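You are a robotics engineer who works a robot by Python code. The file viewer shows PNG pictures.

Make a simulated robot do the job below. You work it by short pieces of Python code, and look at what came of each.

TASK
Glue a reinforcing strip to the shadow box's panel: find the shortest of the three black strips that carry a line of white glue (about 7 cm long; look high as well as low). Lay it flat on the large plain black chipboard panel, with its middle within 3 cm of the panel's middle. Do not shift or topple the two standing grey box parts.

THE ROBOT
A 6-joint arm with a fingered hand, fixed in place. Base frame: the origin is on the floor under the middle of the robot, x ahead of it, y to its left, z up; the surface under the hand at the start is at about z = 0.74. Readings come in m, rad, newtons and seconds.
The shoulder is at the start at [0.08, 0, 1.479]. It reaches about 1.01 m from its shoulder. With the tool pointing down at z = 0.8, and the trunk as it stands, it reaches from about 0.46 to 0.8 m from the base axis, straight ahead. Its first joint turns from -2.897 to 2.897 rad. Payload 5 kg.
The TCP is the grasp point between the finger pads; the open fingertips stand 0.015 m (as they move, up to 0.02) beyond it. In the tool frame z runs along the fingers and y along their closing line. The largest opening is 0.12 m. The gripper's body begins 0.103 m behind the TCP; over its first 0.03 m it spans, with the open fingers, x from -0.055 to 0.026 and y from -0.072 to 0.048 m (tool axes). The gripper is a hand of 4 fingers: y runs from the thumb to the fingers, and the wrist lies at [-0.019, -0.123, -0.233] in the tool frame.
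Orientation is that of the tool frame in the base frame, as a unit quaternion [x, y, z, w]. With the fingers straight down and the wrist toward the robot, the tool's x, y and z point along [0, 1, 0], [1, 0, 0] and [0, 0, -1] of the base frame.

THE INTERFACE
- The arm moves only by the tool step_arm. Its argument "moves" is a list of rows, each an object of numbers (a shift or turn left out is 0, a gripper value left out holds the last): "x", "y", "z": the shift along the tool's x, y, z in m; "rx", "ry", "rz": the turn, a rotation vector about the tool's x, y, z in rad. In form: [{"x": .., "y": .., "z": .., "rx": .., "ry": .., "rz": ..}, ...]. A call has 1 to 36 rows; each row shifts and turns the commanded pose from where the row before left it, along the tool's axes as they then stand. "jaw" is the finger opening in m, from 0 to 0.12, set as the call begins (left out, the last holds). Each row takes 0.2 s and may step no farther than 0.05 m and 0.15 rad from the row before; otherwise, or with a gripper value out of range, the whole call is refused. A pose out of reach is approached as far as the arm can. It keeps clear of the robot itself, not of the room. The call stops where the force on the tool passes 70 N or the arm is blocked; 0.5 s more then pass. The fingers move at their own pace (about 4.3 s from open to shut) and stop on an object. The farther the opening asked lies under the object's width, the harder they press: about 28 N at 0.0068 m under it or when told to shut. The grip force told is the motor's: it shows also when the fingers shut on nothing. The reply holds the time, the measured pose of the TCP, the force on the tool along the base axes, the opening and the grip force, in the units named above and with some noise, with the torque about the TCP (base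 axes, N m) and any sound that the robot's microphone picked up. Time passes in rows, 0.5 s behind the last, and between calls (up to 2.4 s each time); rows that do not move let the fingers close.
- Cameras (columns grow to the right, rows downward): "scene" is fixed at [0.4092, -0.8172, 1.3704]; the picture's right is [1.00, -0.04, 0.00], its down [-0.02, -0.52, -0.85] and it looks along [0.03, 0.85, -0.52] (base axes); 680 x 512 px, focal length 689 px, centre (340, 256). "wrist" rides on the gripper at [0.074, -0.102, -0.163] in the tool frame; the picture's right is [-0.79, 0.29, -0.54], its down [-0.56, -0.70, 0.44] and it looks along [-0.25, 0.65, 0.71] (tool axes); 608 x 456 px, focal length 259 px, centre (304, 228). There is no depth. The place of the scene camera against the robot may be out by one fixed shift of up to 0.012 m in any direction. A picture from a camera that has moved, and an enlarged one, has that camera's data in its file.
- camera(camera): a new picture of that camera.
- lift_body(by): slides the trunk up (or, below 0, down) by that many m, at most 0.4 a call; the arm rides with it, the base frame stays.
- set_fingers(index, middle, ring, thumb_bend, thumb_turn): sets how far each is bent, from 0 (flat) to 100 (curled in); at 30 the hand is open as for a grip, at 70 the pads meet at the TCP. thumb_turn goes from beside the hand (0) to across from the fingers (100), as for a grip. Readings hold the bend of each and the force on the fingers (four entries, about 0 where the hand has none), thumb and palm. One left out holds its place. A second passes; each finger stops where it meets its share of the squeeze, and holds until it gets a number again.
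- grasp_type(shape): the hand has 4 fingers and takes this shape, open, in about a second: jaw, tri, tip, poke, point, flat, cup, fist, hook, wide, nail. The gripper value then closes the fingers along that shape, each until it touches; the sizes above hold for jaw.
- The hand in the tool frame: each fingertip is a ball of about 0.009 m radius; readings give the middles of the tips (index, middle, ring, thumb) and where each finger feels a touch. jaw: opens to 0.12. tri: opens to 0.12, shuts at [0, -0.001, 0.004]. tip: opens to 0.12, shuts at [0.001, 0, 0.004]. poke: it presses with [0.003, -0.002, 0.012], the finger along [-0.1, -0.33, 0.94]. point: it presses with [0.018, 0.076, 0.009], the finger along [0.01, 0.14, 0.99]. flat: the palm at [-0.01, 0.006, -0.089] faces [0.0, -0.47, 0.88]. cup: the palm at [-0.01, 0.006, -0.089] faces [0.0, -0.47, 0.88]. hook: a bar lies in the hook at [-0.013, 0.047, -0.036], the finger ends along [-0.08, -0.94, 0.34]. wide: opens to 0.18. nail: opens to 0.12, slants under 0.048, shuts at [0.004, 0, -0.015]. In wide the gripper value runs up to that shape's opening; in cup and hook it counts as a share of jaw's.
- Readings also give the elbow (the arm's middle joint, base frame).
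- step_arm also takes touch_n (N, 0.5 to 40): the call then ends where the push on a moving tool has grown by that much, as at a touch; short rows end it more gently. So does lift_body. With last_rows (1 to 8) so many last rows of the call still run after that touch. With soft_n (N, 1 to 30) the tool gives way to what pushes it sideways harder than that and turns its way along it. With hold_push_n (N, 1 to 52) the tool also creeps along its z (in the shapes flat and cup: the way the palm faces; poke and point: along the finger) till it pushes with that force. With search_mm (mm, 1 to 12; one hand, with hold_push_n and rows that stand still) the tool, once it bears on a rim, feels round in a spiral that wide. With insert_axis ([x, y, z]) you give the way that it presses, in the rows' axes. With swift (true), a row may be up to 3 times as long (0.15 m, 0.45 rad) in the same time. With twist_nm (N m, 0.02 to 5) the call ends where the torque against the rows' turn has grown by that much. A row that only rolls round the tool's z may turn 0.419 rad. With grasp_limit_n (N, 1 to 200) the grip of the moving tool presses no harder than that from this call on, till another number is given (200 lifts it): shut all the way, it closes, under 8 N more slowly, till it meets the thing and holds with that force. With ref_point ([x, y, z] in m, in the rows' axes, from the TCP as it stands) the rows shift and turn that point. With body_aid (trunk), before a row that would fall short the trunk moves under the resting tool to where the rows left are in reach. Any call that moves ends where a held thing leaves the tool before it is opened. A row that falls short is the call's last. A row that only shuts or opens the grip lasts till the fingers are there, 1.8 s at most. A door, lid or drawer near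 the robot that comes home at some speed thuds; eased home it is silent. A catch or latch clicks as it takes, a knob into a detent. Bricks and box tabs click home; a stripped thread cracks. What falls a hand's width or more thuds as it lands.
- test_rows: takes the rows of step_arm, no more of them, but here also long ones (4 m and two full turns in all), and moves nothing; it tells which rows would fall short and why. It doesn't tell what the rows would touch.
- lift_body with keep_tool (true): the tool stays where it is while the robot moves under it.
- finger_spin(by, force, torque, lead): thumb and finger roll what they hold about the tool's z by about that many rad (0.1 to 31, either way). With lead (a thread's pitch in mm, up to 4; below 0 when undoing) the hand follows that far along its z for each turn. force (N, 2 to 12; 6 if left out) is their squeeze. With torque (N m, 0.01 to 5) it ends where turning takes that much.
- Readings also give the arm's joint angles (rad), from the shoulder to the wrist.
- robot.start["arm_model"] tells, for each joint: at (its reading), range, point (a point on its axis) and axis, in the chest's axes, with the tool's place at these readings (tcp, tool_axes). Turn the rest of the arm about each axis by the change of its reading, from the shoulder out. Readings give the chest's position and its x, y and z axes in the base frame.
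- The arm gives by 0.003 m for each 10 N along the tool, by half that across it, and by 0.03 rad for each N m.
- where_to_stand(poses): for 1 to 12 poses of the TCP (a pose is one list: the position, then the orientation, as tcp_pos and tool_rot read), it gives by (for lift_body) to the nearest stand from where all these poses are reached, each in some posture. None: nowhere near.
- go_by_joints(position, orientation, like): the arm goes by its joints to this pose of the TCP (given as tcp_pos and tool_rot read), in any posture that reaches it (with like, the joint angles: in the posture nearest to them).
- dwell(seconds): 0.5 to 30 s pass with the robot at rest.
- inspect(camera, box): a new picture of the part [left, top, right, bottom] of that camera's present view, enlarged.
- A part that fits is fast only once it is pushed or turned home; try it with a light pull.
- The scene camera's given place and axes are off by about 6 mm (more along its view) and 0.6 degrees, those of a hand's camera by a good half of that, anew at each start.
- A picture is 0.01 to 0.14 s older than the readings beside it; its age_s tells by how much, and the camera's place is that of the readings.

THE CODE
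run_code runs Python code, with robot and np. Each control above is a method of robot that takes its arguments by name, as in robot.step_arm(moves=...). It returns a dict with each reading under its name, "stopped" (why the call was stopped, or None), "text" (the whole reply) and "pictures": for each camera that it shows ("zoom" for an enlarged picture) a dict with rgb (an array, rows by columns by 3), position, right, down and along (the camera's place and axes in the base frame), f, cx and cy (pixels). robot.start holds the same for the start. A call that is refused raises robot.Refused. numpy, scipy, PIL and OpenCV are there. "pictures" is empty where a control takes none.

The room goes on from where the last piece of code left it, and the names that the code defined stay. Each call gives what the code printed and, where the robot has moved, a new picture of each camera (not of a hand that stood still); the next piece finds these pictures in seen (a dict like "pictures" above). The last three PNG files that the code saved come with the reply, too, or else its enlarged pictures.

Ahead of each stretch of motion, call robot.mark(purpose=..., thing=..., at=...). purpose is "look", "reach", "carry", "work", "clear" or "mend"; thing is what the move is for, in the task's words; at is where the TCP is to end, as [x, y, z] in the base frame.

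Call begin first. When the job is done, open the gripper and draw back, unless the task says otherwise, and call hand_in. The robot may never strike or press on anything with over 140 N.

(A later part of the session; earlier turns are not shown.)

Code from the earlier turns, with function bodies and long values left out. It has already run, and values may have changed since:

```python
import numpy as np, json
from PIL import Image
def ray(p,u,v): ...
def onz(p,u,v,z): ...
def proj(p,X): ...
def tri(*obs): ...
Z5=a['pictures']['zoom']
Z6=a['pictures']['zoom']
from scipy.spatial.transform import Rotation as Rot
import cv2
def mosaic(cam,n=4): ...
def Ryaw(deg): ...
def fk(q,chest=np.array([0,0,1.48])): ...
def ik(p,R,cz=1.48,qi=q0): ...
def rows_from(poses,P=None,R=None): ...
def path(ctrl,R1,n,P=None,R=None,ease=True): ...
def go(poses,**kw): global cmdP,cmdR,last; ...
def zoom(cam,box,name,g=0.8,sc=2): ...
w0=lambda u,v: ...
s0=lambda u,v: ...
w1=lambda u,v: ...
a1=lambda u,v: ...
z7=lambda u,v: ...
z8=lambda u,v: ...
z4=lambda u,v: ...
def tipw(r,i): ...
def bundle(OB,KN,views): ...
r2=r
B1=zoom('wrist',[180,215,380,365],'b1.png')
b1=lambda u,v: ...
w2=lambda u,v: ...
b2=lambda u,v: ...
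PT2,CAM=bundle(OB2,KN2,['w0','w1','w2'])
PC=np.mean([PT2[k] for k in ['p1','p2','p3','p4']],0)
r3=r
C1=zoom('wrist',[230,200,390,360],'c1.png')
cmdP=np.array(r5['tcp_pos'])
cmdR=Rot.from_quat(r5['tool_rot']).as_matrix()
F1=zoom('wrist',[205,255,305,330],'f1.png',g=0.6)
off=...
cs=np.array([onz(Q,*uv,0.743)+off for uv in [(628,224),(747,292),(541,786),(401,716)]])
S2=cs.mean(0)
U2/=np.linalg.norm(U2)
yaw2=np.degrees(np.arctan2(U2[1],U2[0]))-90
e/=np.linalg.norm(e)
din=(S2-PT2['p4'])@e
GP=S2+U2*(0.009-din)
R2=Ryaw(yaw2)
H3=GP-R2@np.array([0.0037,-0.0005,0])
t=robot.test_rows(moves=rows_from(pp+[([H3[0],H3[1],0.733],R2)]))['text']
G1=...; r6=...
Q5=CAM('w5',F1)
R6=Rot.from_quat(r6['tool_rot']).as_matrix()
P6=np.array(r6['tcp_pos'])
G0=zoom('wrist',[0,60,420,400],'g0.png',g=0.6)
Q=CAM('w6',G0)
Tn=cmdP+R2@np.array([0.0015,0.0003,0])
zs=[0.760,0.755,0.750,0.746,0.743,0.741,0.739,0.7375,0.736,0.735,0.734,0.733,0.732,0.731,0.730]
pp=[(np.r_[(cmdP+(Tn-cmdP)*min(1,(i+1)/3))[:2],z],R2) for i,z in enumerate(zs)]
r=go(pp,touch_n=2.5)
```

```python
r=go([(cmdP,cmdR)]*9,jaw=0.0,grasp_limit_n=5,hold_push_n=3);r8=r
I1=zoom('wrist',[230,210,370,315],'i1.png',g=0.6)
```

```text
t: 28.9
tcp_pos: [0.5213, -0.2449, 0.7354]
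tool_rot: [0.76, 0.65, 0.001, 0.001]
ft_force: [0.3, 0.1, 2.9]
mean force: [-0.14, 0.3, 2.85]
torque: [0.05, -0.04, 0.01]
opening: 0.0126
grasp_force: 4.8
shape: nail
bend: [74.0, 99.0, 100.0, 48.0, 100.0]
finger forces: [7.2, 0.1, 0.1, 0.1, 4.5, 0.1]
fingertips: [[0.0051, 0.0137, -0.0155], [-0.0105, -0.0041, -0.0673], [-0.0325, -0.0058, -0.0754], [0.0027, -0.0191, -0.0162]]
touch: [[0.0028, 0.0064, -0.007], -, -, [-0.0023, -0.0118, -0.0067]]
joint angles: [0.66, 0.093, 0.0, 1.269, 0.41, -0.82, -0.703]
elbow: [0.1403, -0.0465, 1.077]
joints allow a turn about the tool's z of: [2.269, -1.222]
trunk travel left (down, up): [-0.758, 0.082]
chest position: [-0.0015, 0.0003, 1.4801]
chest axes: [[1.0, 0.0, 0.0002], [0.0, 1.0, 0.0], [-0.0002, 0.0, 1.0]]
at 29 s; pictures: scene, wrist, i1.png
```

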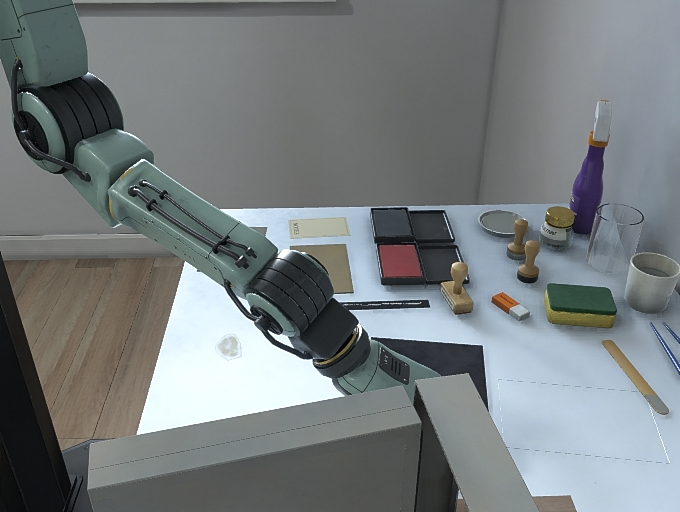

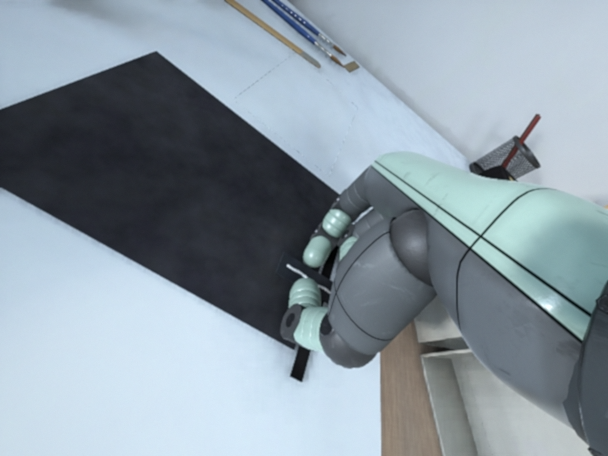

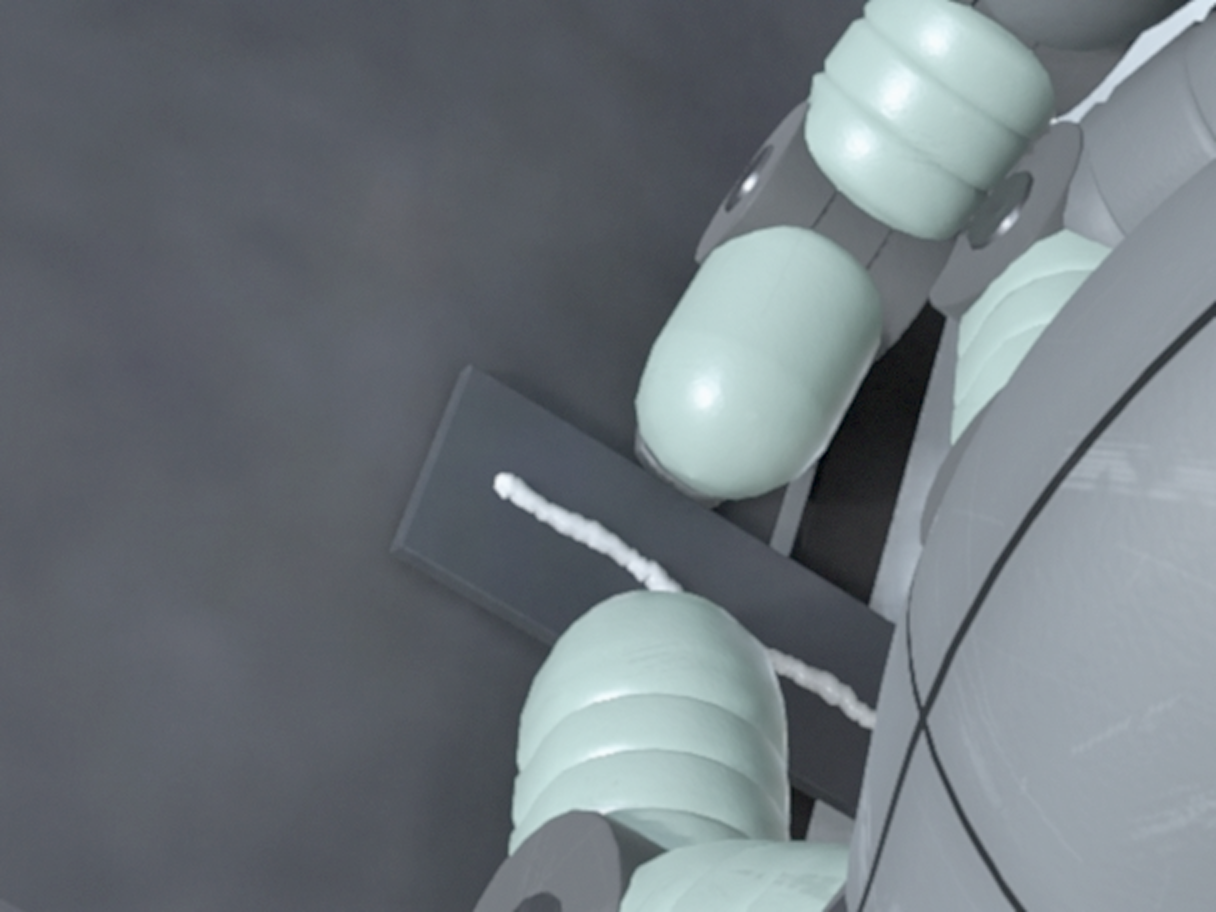

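```python
T=PC-R2@np.array([-0.006,-0.0025,0]);T[2]=0.7405
robot.mark(purpose='carry',thing='shortest black strip with glue',at=[float(T[0]),float(T[1]),0.7365])
up=[(cmdP+[0,0,d],R2) for d in (0.004,0.010)]
P1=up[-1][0]
pp=up+path([[P1[0],P1[1],0.753],[T[0],T[1],0.755],T],R2,10,P=P1,R=R2)
r=go(pp);r9=r
if not r['stopped']:
    r=go([(np.r_[T[:2],z],R2) for z in (0.739,0.738,0.737,0.7362,0.7355,0.735)],touch_n=2);r10=r
J1=zoom('wrist',[230,210,370,315],'j1.png',g=0.6)
```

```text
t: 31.7
tcp_pos: [0.5676, -0.1457, 0.739]
tool_rot: [0.76, 0.65, 0.001, 0.0]
ft_force: [0.7, -0.7, -1.2]
torque: [0.02, 0.01, -0.01]
opening: 0.0117
grasp_force: 5.1
shape: nail
bend: [74.0, 99.0, 100.0, 48.0, 100.0]
finger forces: [3.9, 0.0, 0.1, 0.0, 4.1, 0.1]
fingertips: [[0.0049, 0.0141, -0.0144], [-0.0105, -0.0041, -0.0673], [-0.0325, -0.0058, -0.0754], [0.0027, -0.0191, -0.0162]]
touch: [[-0.0013, 0.0074, -0.0075], -, -, [-0.0014, -0.012, -0.0058]]
joint angles: [0.382, 0.066, 0.0, 1.314, 0.199, -0.756, -0.33]
elbow: [0.1416, -0.0267, 1.0742]
joints allow a turn about the tool's z of: [2.094, -1.396]
trunk travel left (down, up): [-0.758, 0.082]
chest position: [-0.0012, 0.0002, 1.4801]
chest axes: [[1.0, 0.0, 0.0], [0.0, 1.0, 0.0], [0.0, 0.0, 1.0]]
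t: 33.4
tcp_pos: [0.568, -0.1469, 0.7364]
tool_rot: [0.76, 0.65, 0.001, 0.0]
ft_force: [-1.1, 0.9, 0.5]
torque: [0.01, 0.0, 0.02]
opening: 0.0118
grasp_force: 5.0
shape: nail
bend: [74.0, 99.0, 100.0, 48.0, 100.0]
finger forces: [4.6, 0.1, 0.0, 0.0, 4.3, 0.1]
fingertips: [[0.0053, 0.0129, -0.0148], [-0.0105, -0.0041, -0.0673], [-0.0325, -0.0058, -0.0754], [0.0027, -0.0191, -0.0162]]
touch: [[-0.0001, 0.0068, -0.0072], -, -, [-0.0018, -0.0134, -0.0057]]
joint angles: [0.384, 0.068, 0.0, 1.299, 0.202, -0.745, -0.333]
elbow: [0.1421, -0.0244, 1.0733]
joints allow a turn about the tool's z of: [2.094, -1.396]
trunk travel left (down, up): [-0.758, 0.082]
chest position: [-0.0013, 0.0002, 1.4801]
chest axes: [[1.0, 0.0, 0.0001], [0.0, 1.0, 0.0], [-0.0001, 0.0, 1.0]]
stopped in row 6: the force on the tool changed by as much as was asked; the commanded pose now lies on the row's line, as far along as the tool got
at 33 s; pictures: scene, wrist, j1.png
```

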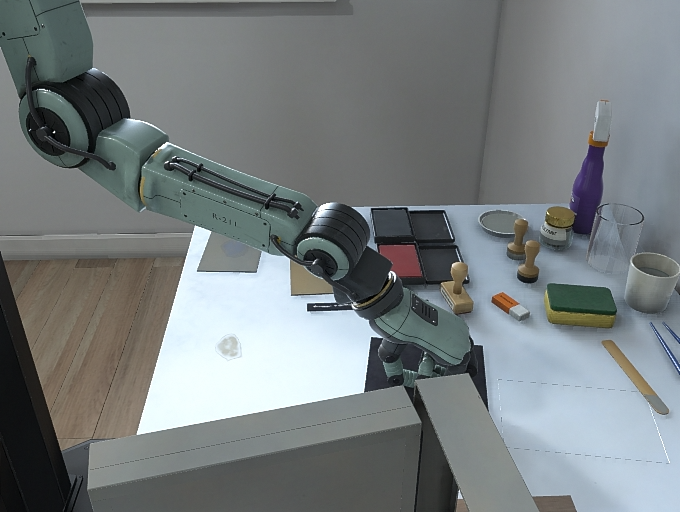

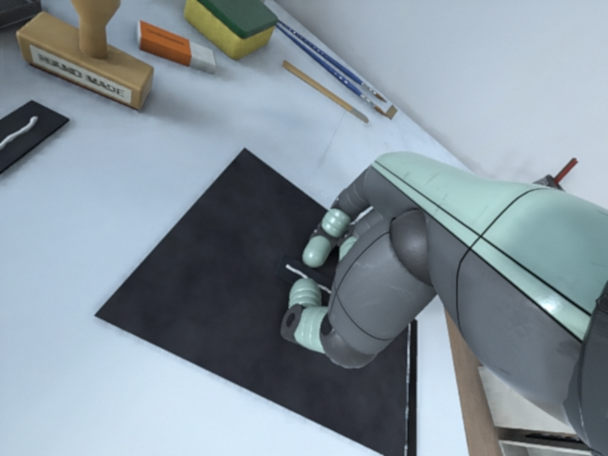

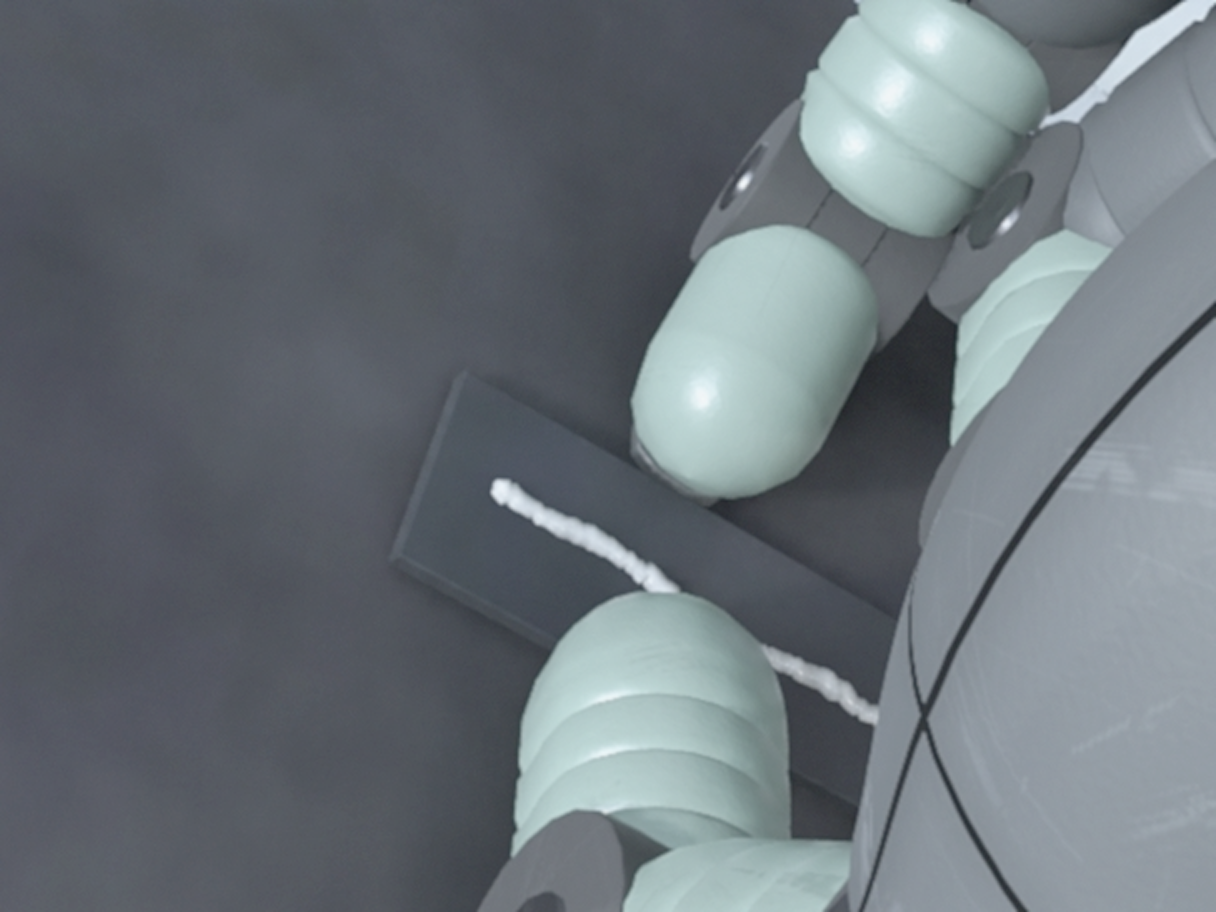

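```python
E=[0.555,-0.12,0.90]
robot.mark(purpose='clear',thing='shortest black strip with glue',at=E)
P0=cmdP.copy()
pp=[(P0,R2)]*3+[(P0+[0,0,0.001],R2),(P0+[0,0,0.005],R2)]
pp+=path([[P0[0],P0[1],0.82],E],R2,8,P=pp[-1][0],R=R2)
r=go(pp,jaw=0.04);r11=r
K1=zoom('wrist',[100,170,420,410],'k1.png',g=0.6)
K2=zoom('scene',[350,300,510,420],'k2.png',g=0.6)
K3=zoom('wrist',[200,270,320,360],'k3.png',g=0.6)
```

```text
t: 37.4
tcp_pos: [0.5541, -0.1208, 0.9007]
tool_rot: [0.76, 0.65, 0.001, 0.001]
ft_force: [-0.1, -1.1, 0.7]
torque: [-0.02, 0.01, -0.03]
opening: 0.041
grasp_force: 0.1
shape: nail
bend: [67.0, 93.0, 95.0, 48.0, 100.0]
finger forces: [0.0, 0.1, 0.0, 0.0, 0.0, 0.0]
fingertips: [[0.0026, 0.0302, -0.0148], [-0.0115, -0.0052, -0.0564], [-0.0329, -0.0086, -0.0662], [0.0023, -0.0311, -0.0174]]
joint angles: [0.328, -0.014, 0.0, 1.878, 0.11, -1.225, -0.176]
elbow: [0.1088, -0.0138, 1.0697]
joints allow a turn about the tool's z of: [1.92, -1.92]
trunk travel left (down, up): [-0.758, 0.082]
chest position: [-0.0012, 0.0002, 1.4801]
chest axes: [[1.0, 0.0, 0.0], [0.0, 1.0, 0.0], [0.0, 0.0, 1.0]]
at 37 s; pictures: scene, wrist, k1.png, k2.png, k3.png
```

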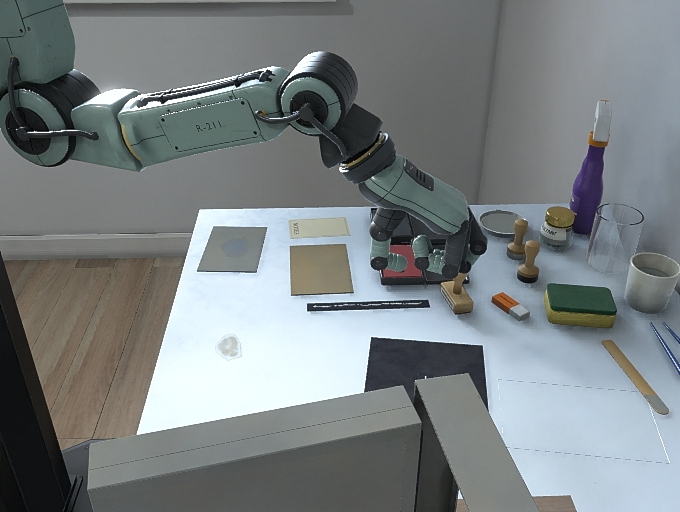

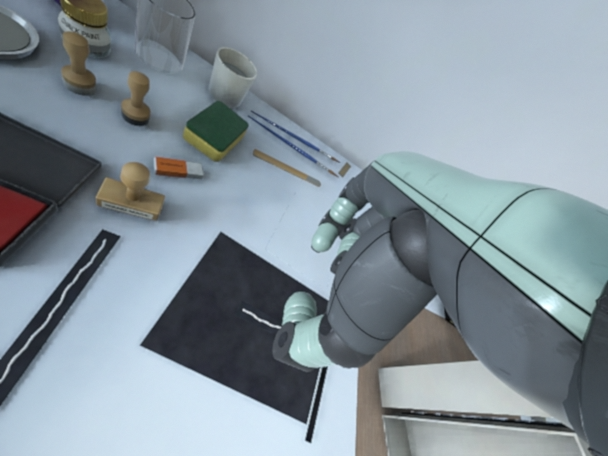

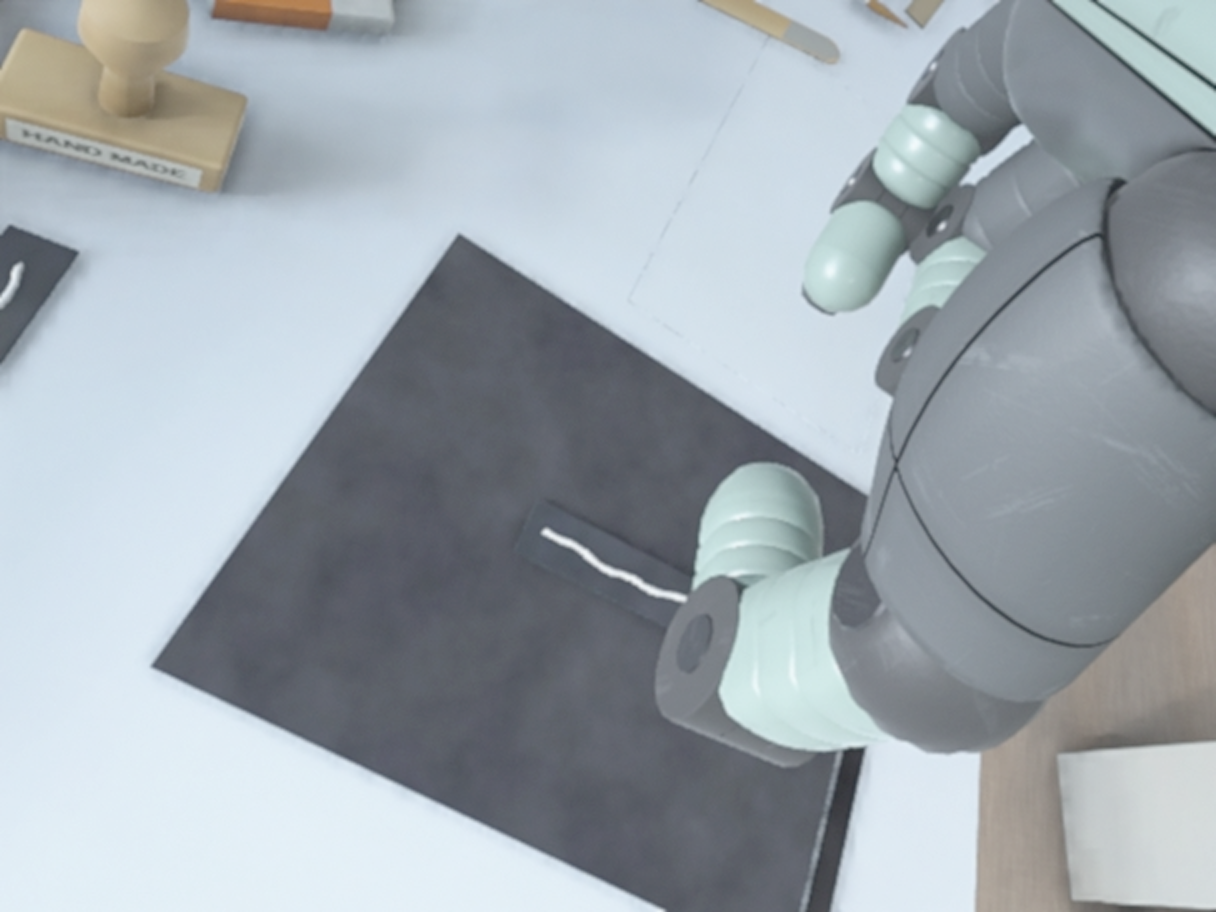

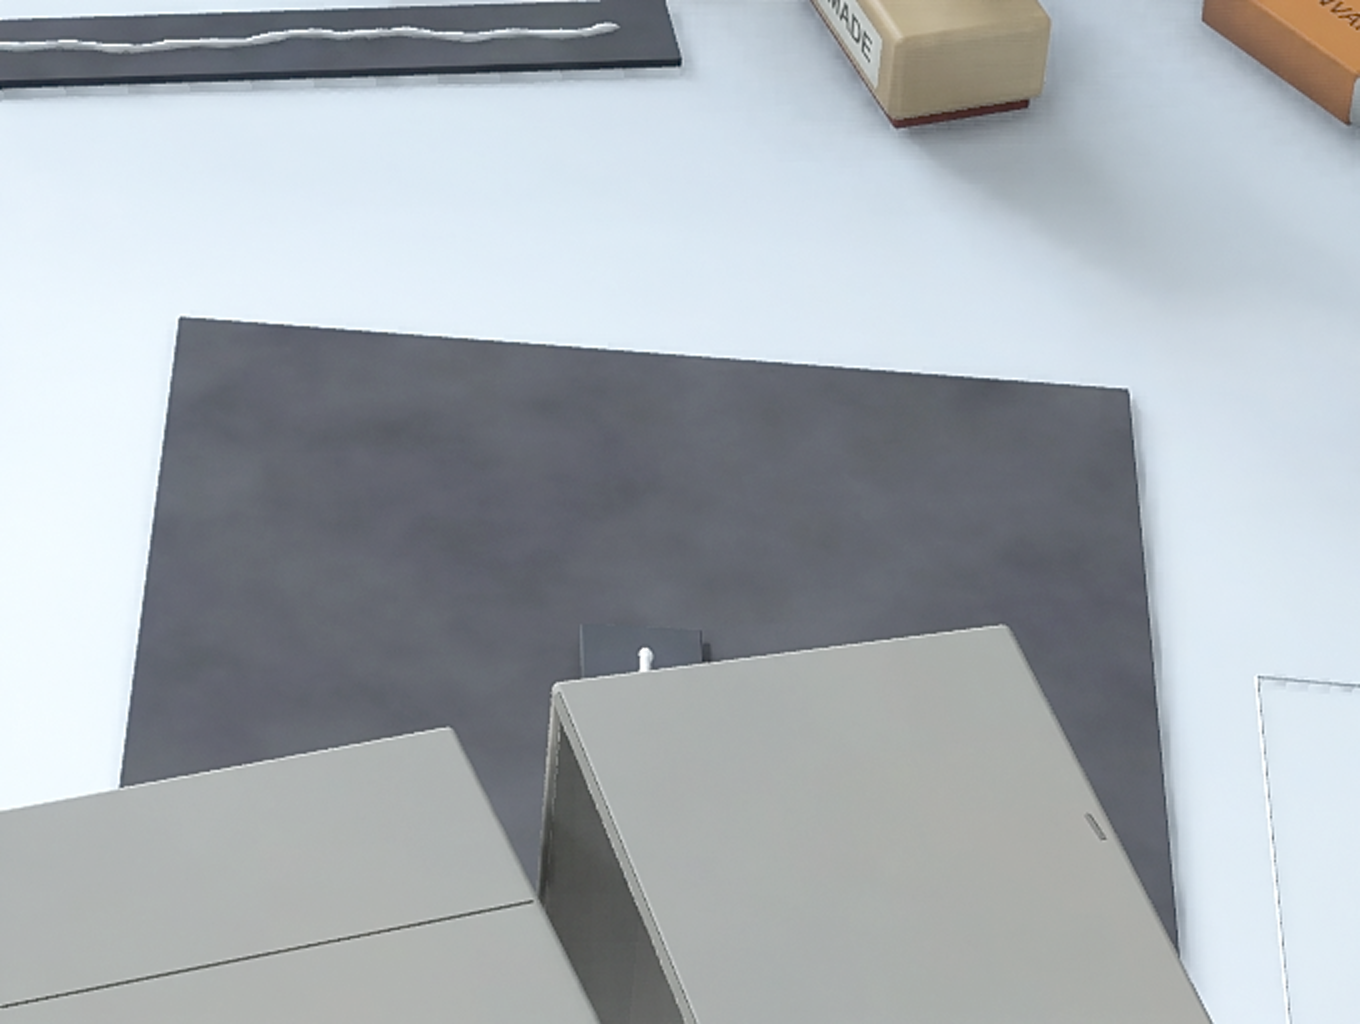

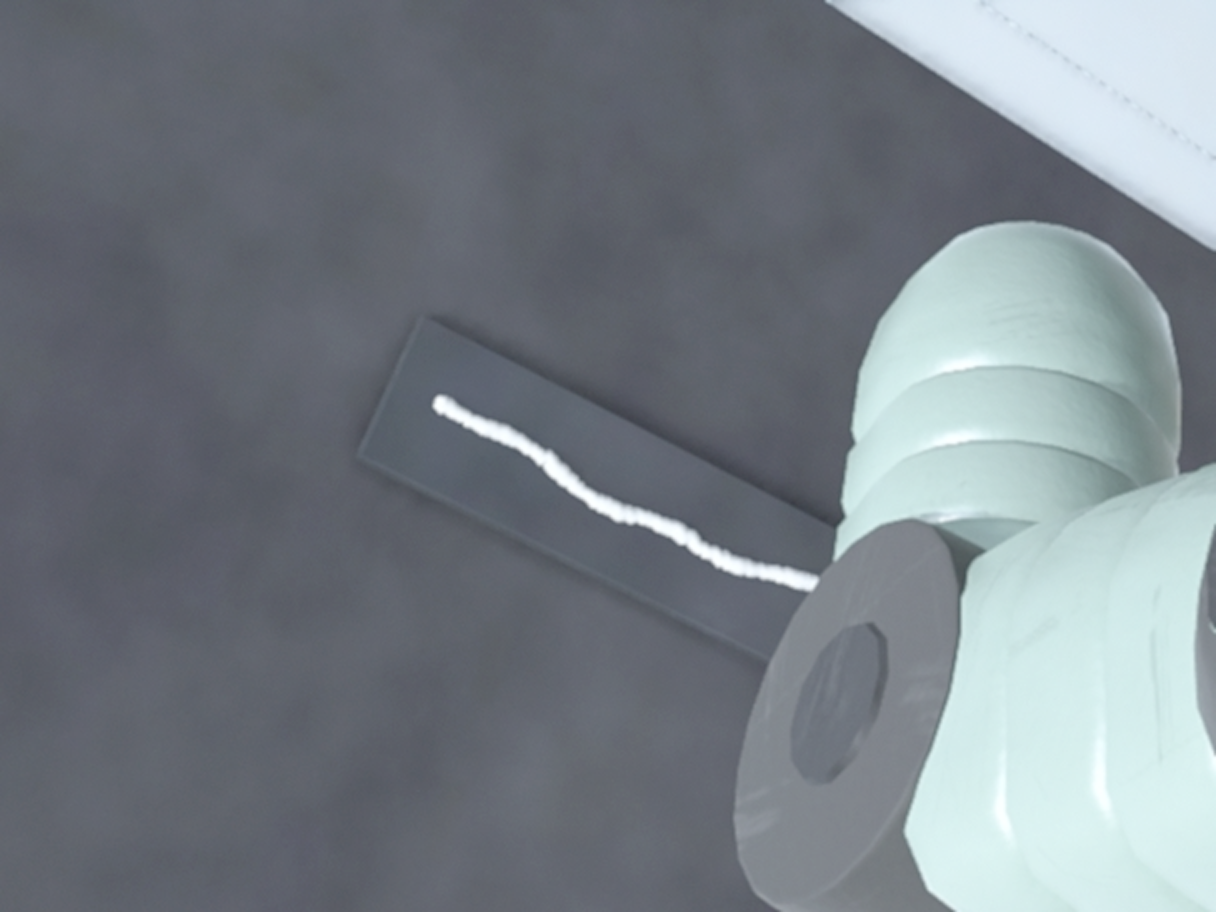

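```python
Q=CAM('wf',K3);a=onz(Q,424,316,0.7435);b=onz(Q,362,453,0.7435);c=onz(Q,834,526,0.7435)
d=(c-a)/np.linalg.norm(c-a);mid=(a+b)/2+d*0.0348
Qk=CAM('wf',K1);print('panel corners now',onz(Qk,152,665,0.7415),onz(Qk,460,234,0.7415),'before',PT2['p1'],PT2['p2'])
print('strip middle',mid,'panel middle',PC,'off',np.linalg.norm((mid-PC)[:2]))
print('heights',tri((Q,424,316),(CAM('s',K2),701,631)),tri((Q,362,453),(CAM('s',K2),582,624)))
Zn=robot.inspect(camera='scene',box=[40,280,440,512])['pictures']['zoom']['rgb'];Zm=robot.inspect(camera='scene',box=[380,360,600,512])['pictures']['zoom']['rgb']
g=lambda im:cv2.cvtColor(im,cv2.COLOR_RGB2GRAY)
Image.fromarray(np.hstack([np.dstack([g(Z6['rgb']),g(Zn),g(Zn)]),np.dstack([g(Z5['rgb']),g(Zm),g(Zm)])])).save('cmp.png')
K4=zoom('wrist',[290,340,590,456],'k4.png',g=0.8)
```

```text
panel corners now [ 0.5017 -0.0377  0.7415] [ 0.6589 -0.0635  0.7415] before [ 0.5018 -0.0357  0.7409] [ 0.6594 -0.0615  0.7416]
strip middle [ 0.5647 -0.1557  0.7435] panel middle [ 0.5642 -0.1522  0.7408] off 0.003445731984949603
heights (array([ 0.5772, -0.1218,  0.7445]), [2.0957711484874464e-05, 2.095771148478728e-05]) (array([ 0.5588, -0.1197,  0.7448]), [0.0001623067505692193, 0.00016230675056936586])
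at 37 s; pictures: cmp.png, k4.png
```

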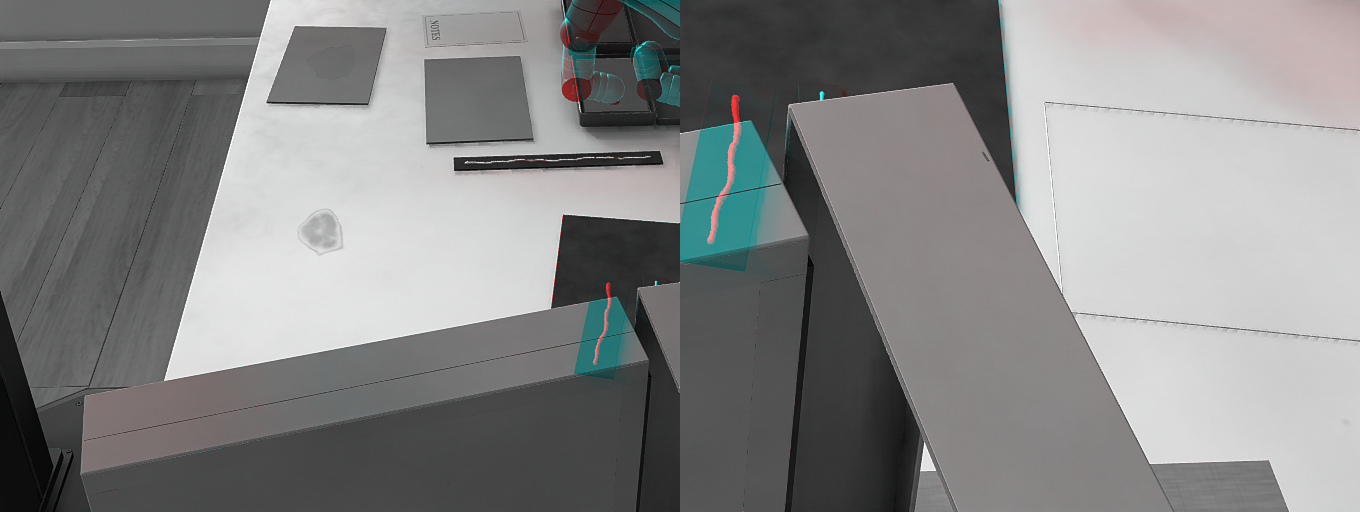

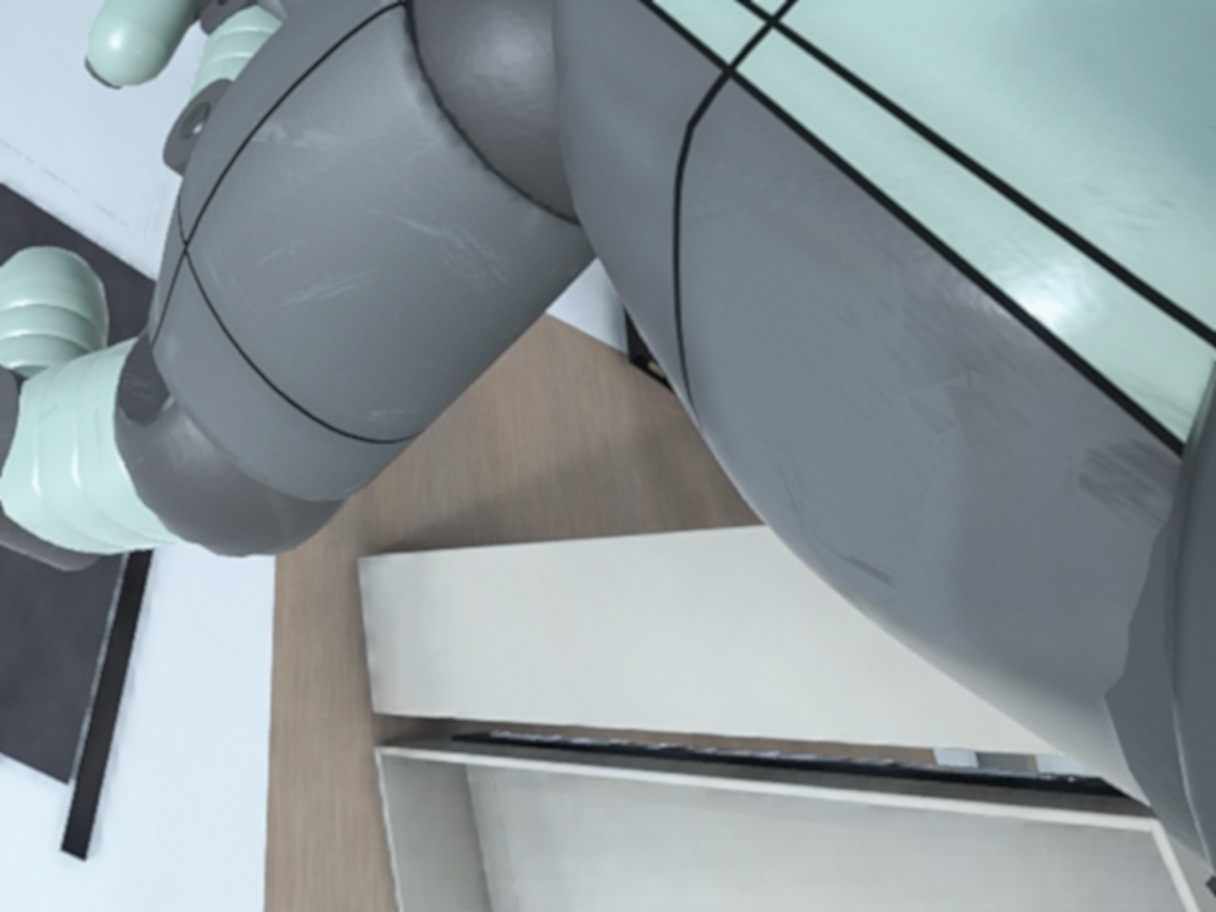

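Request:
hand_in()

```text
Handed in.
```

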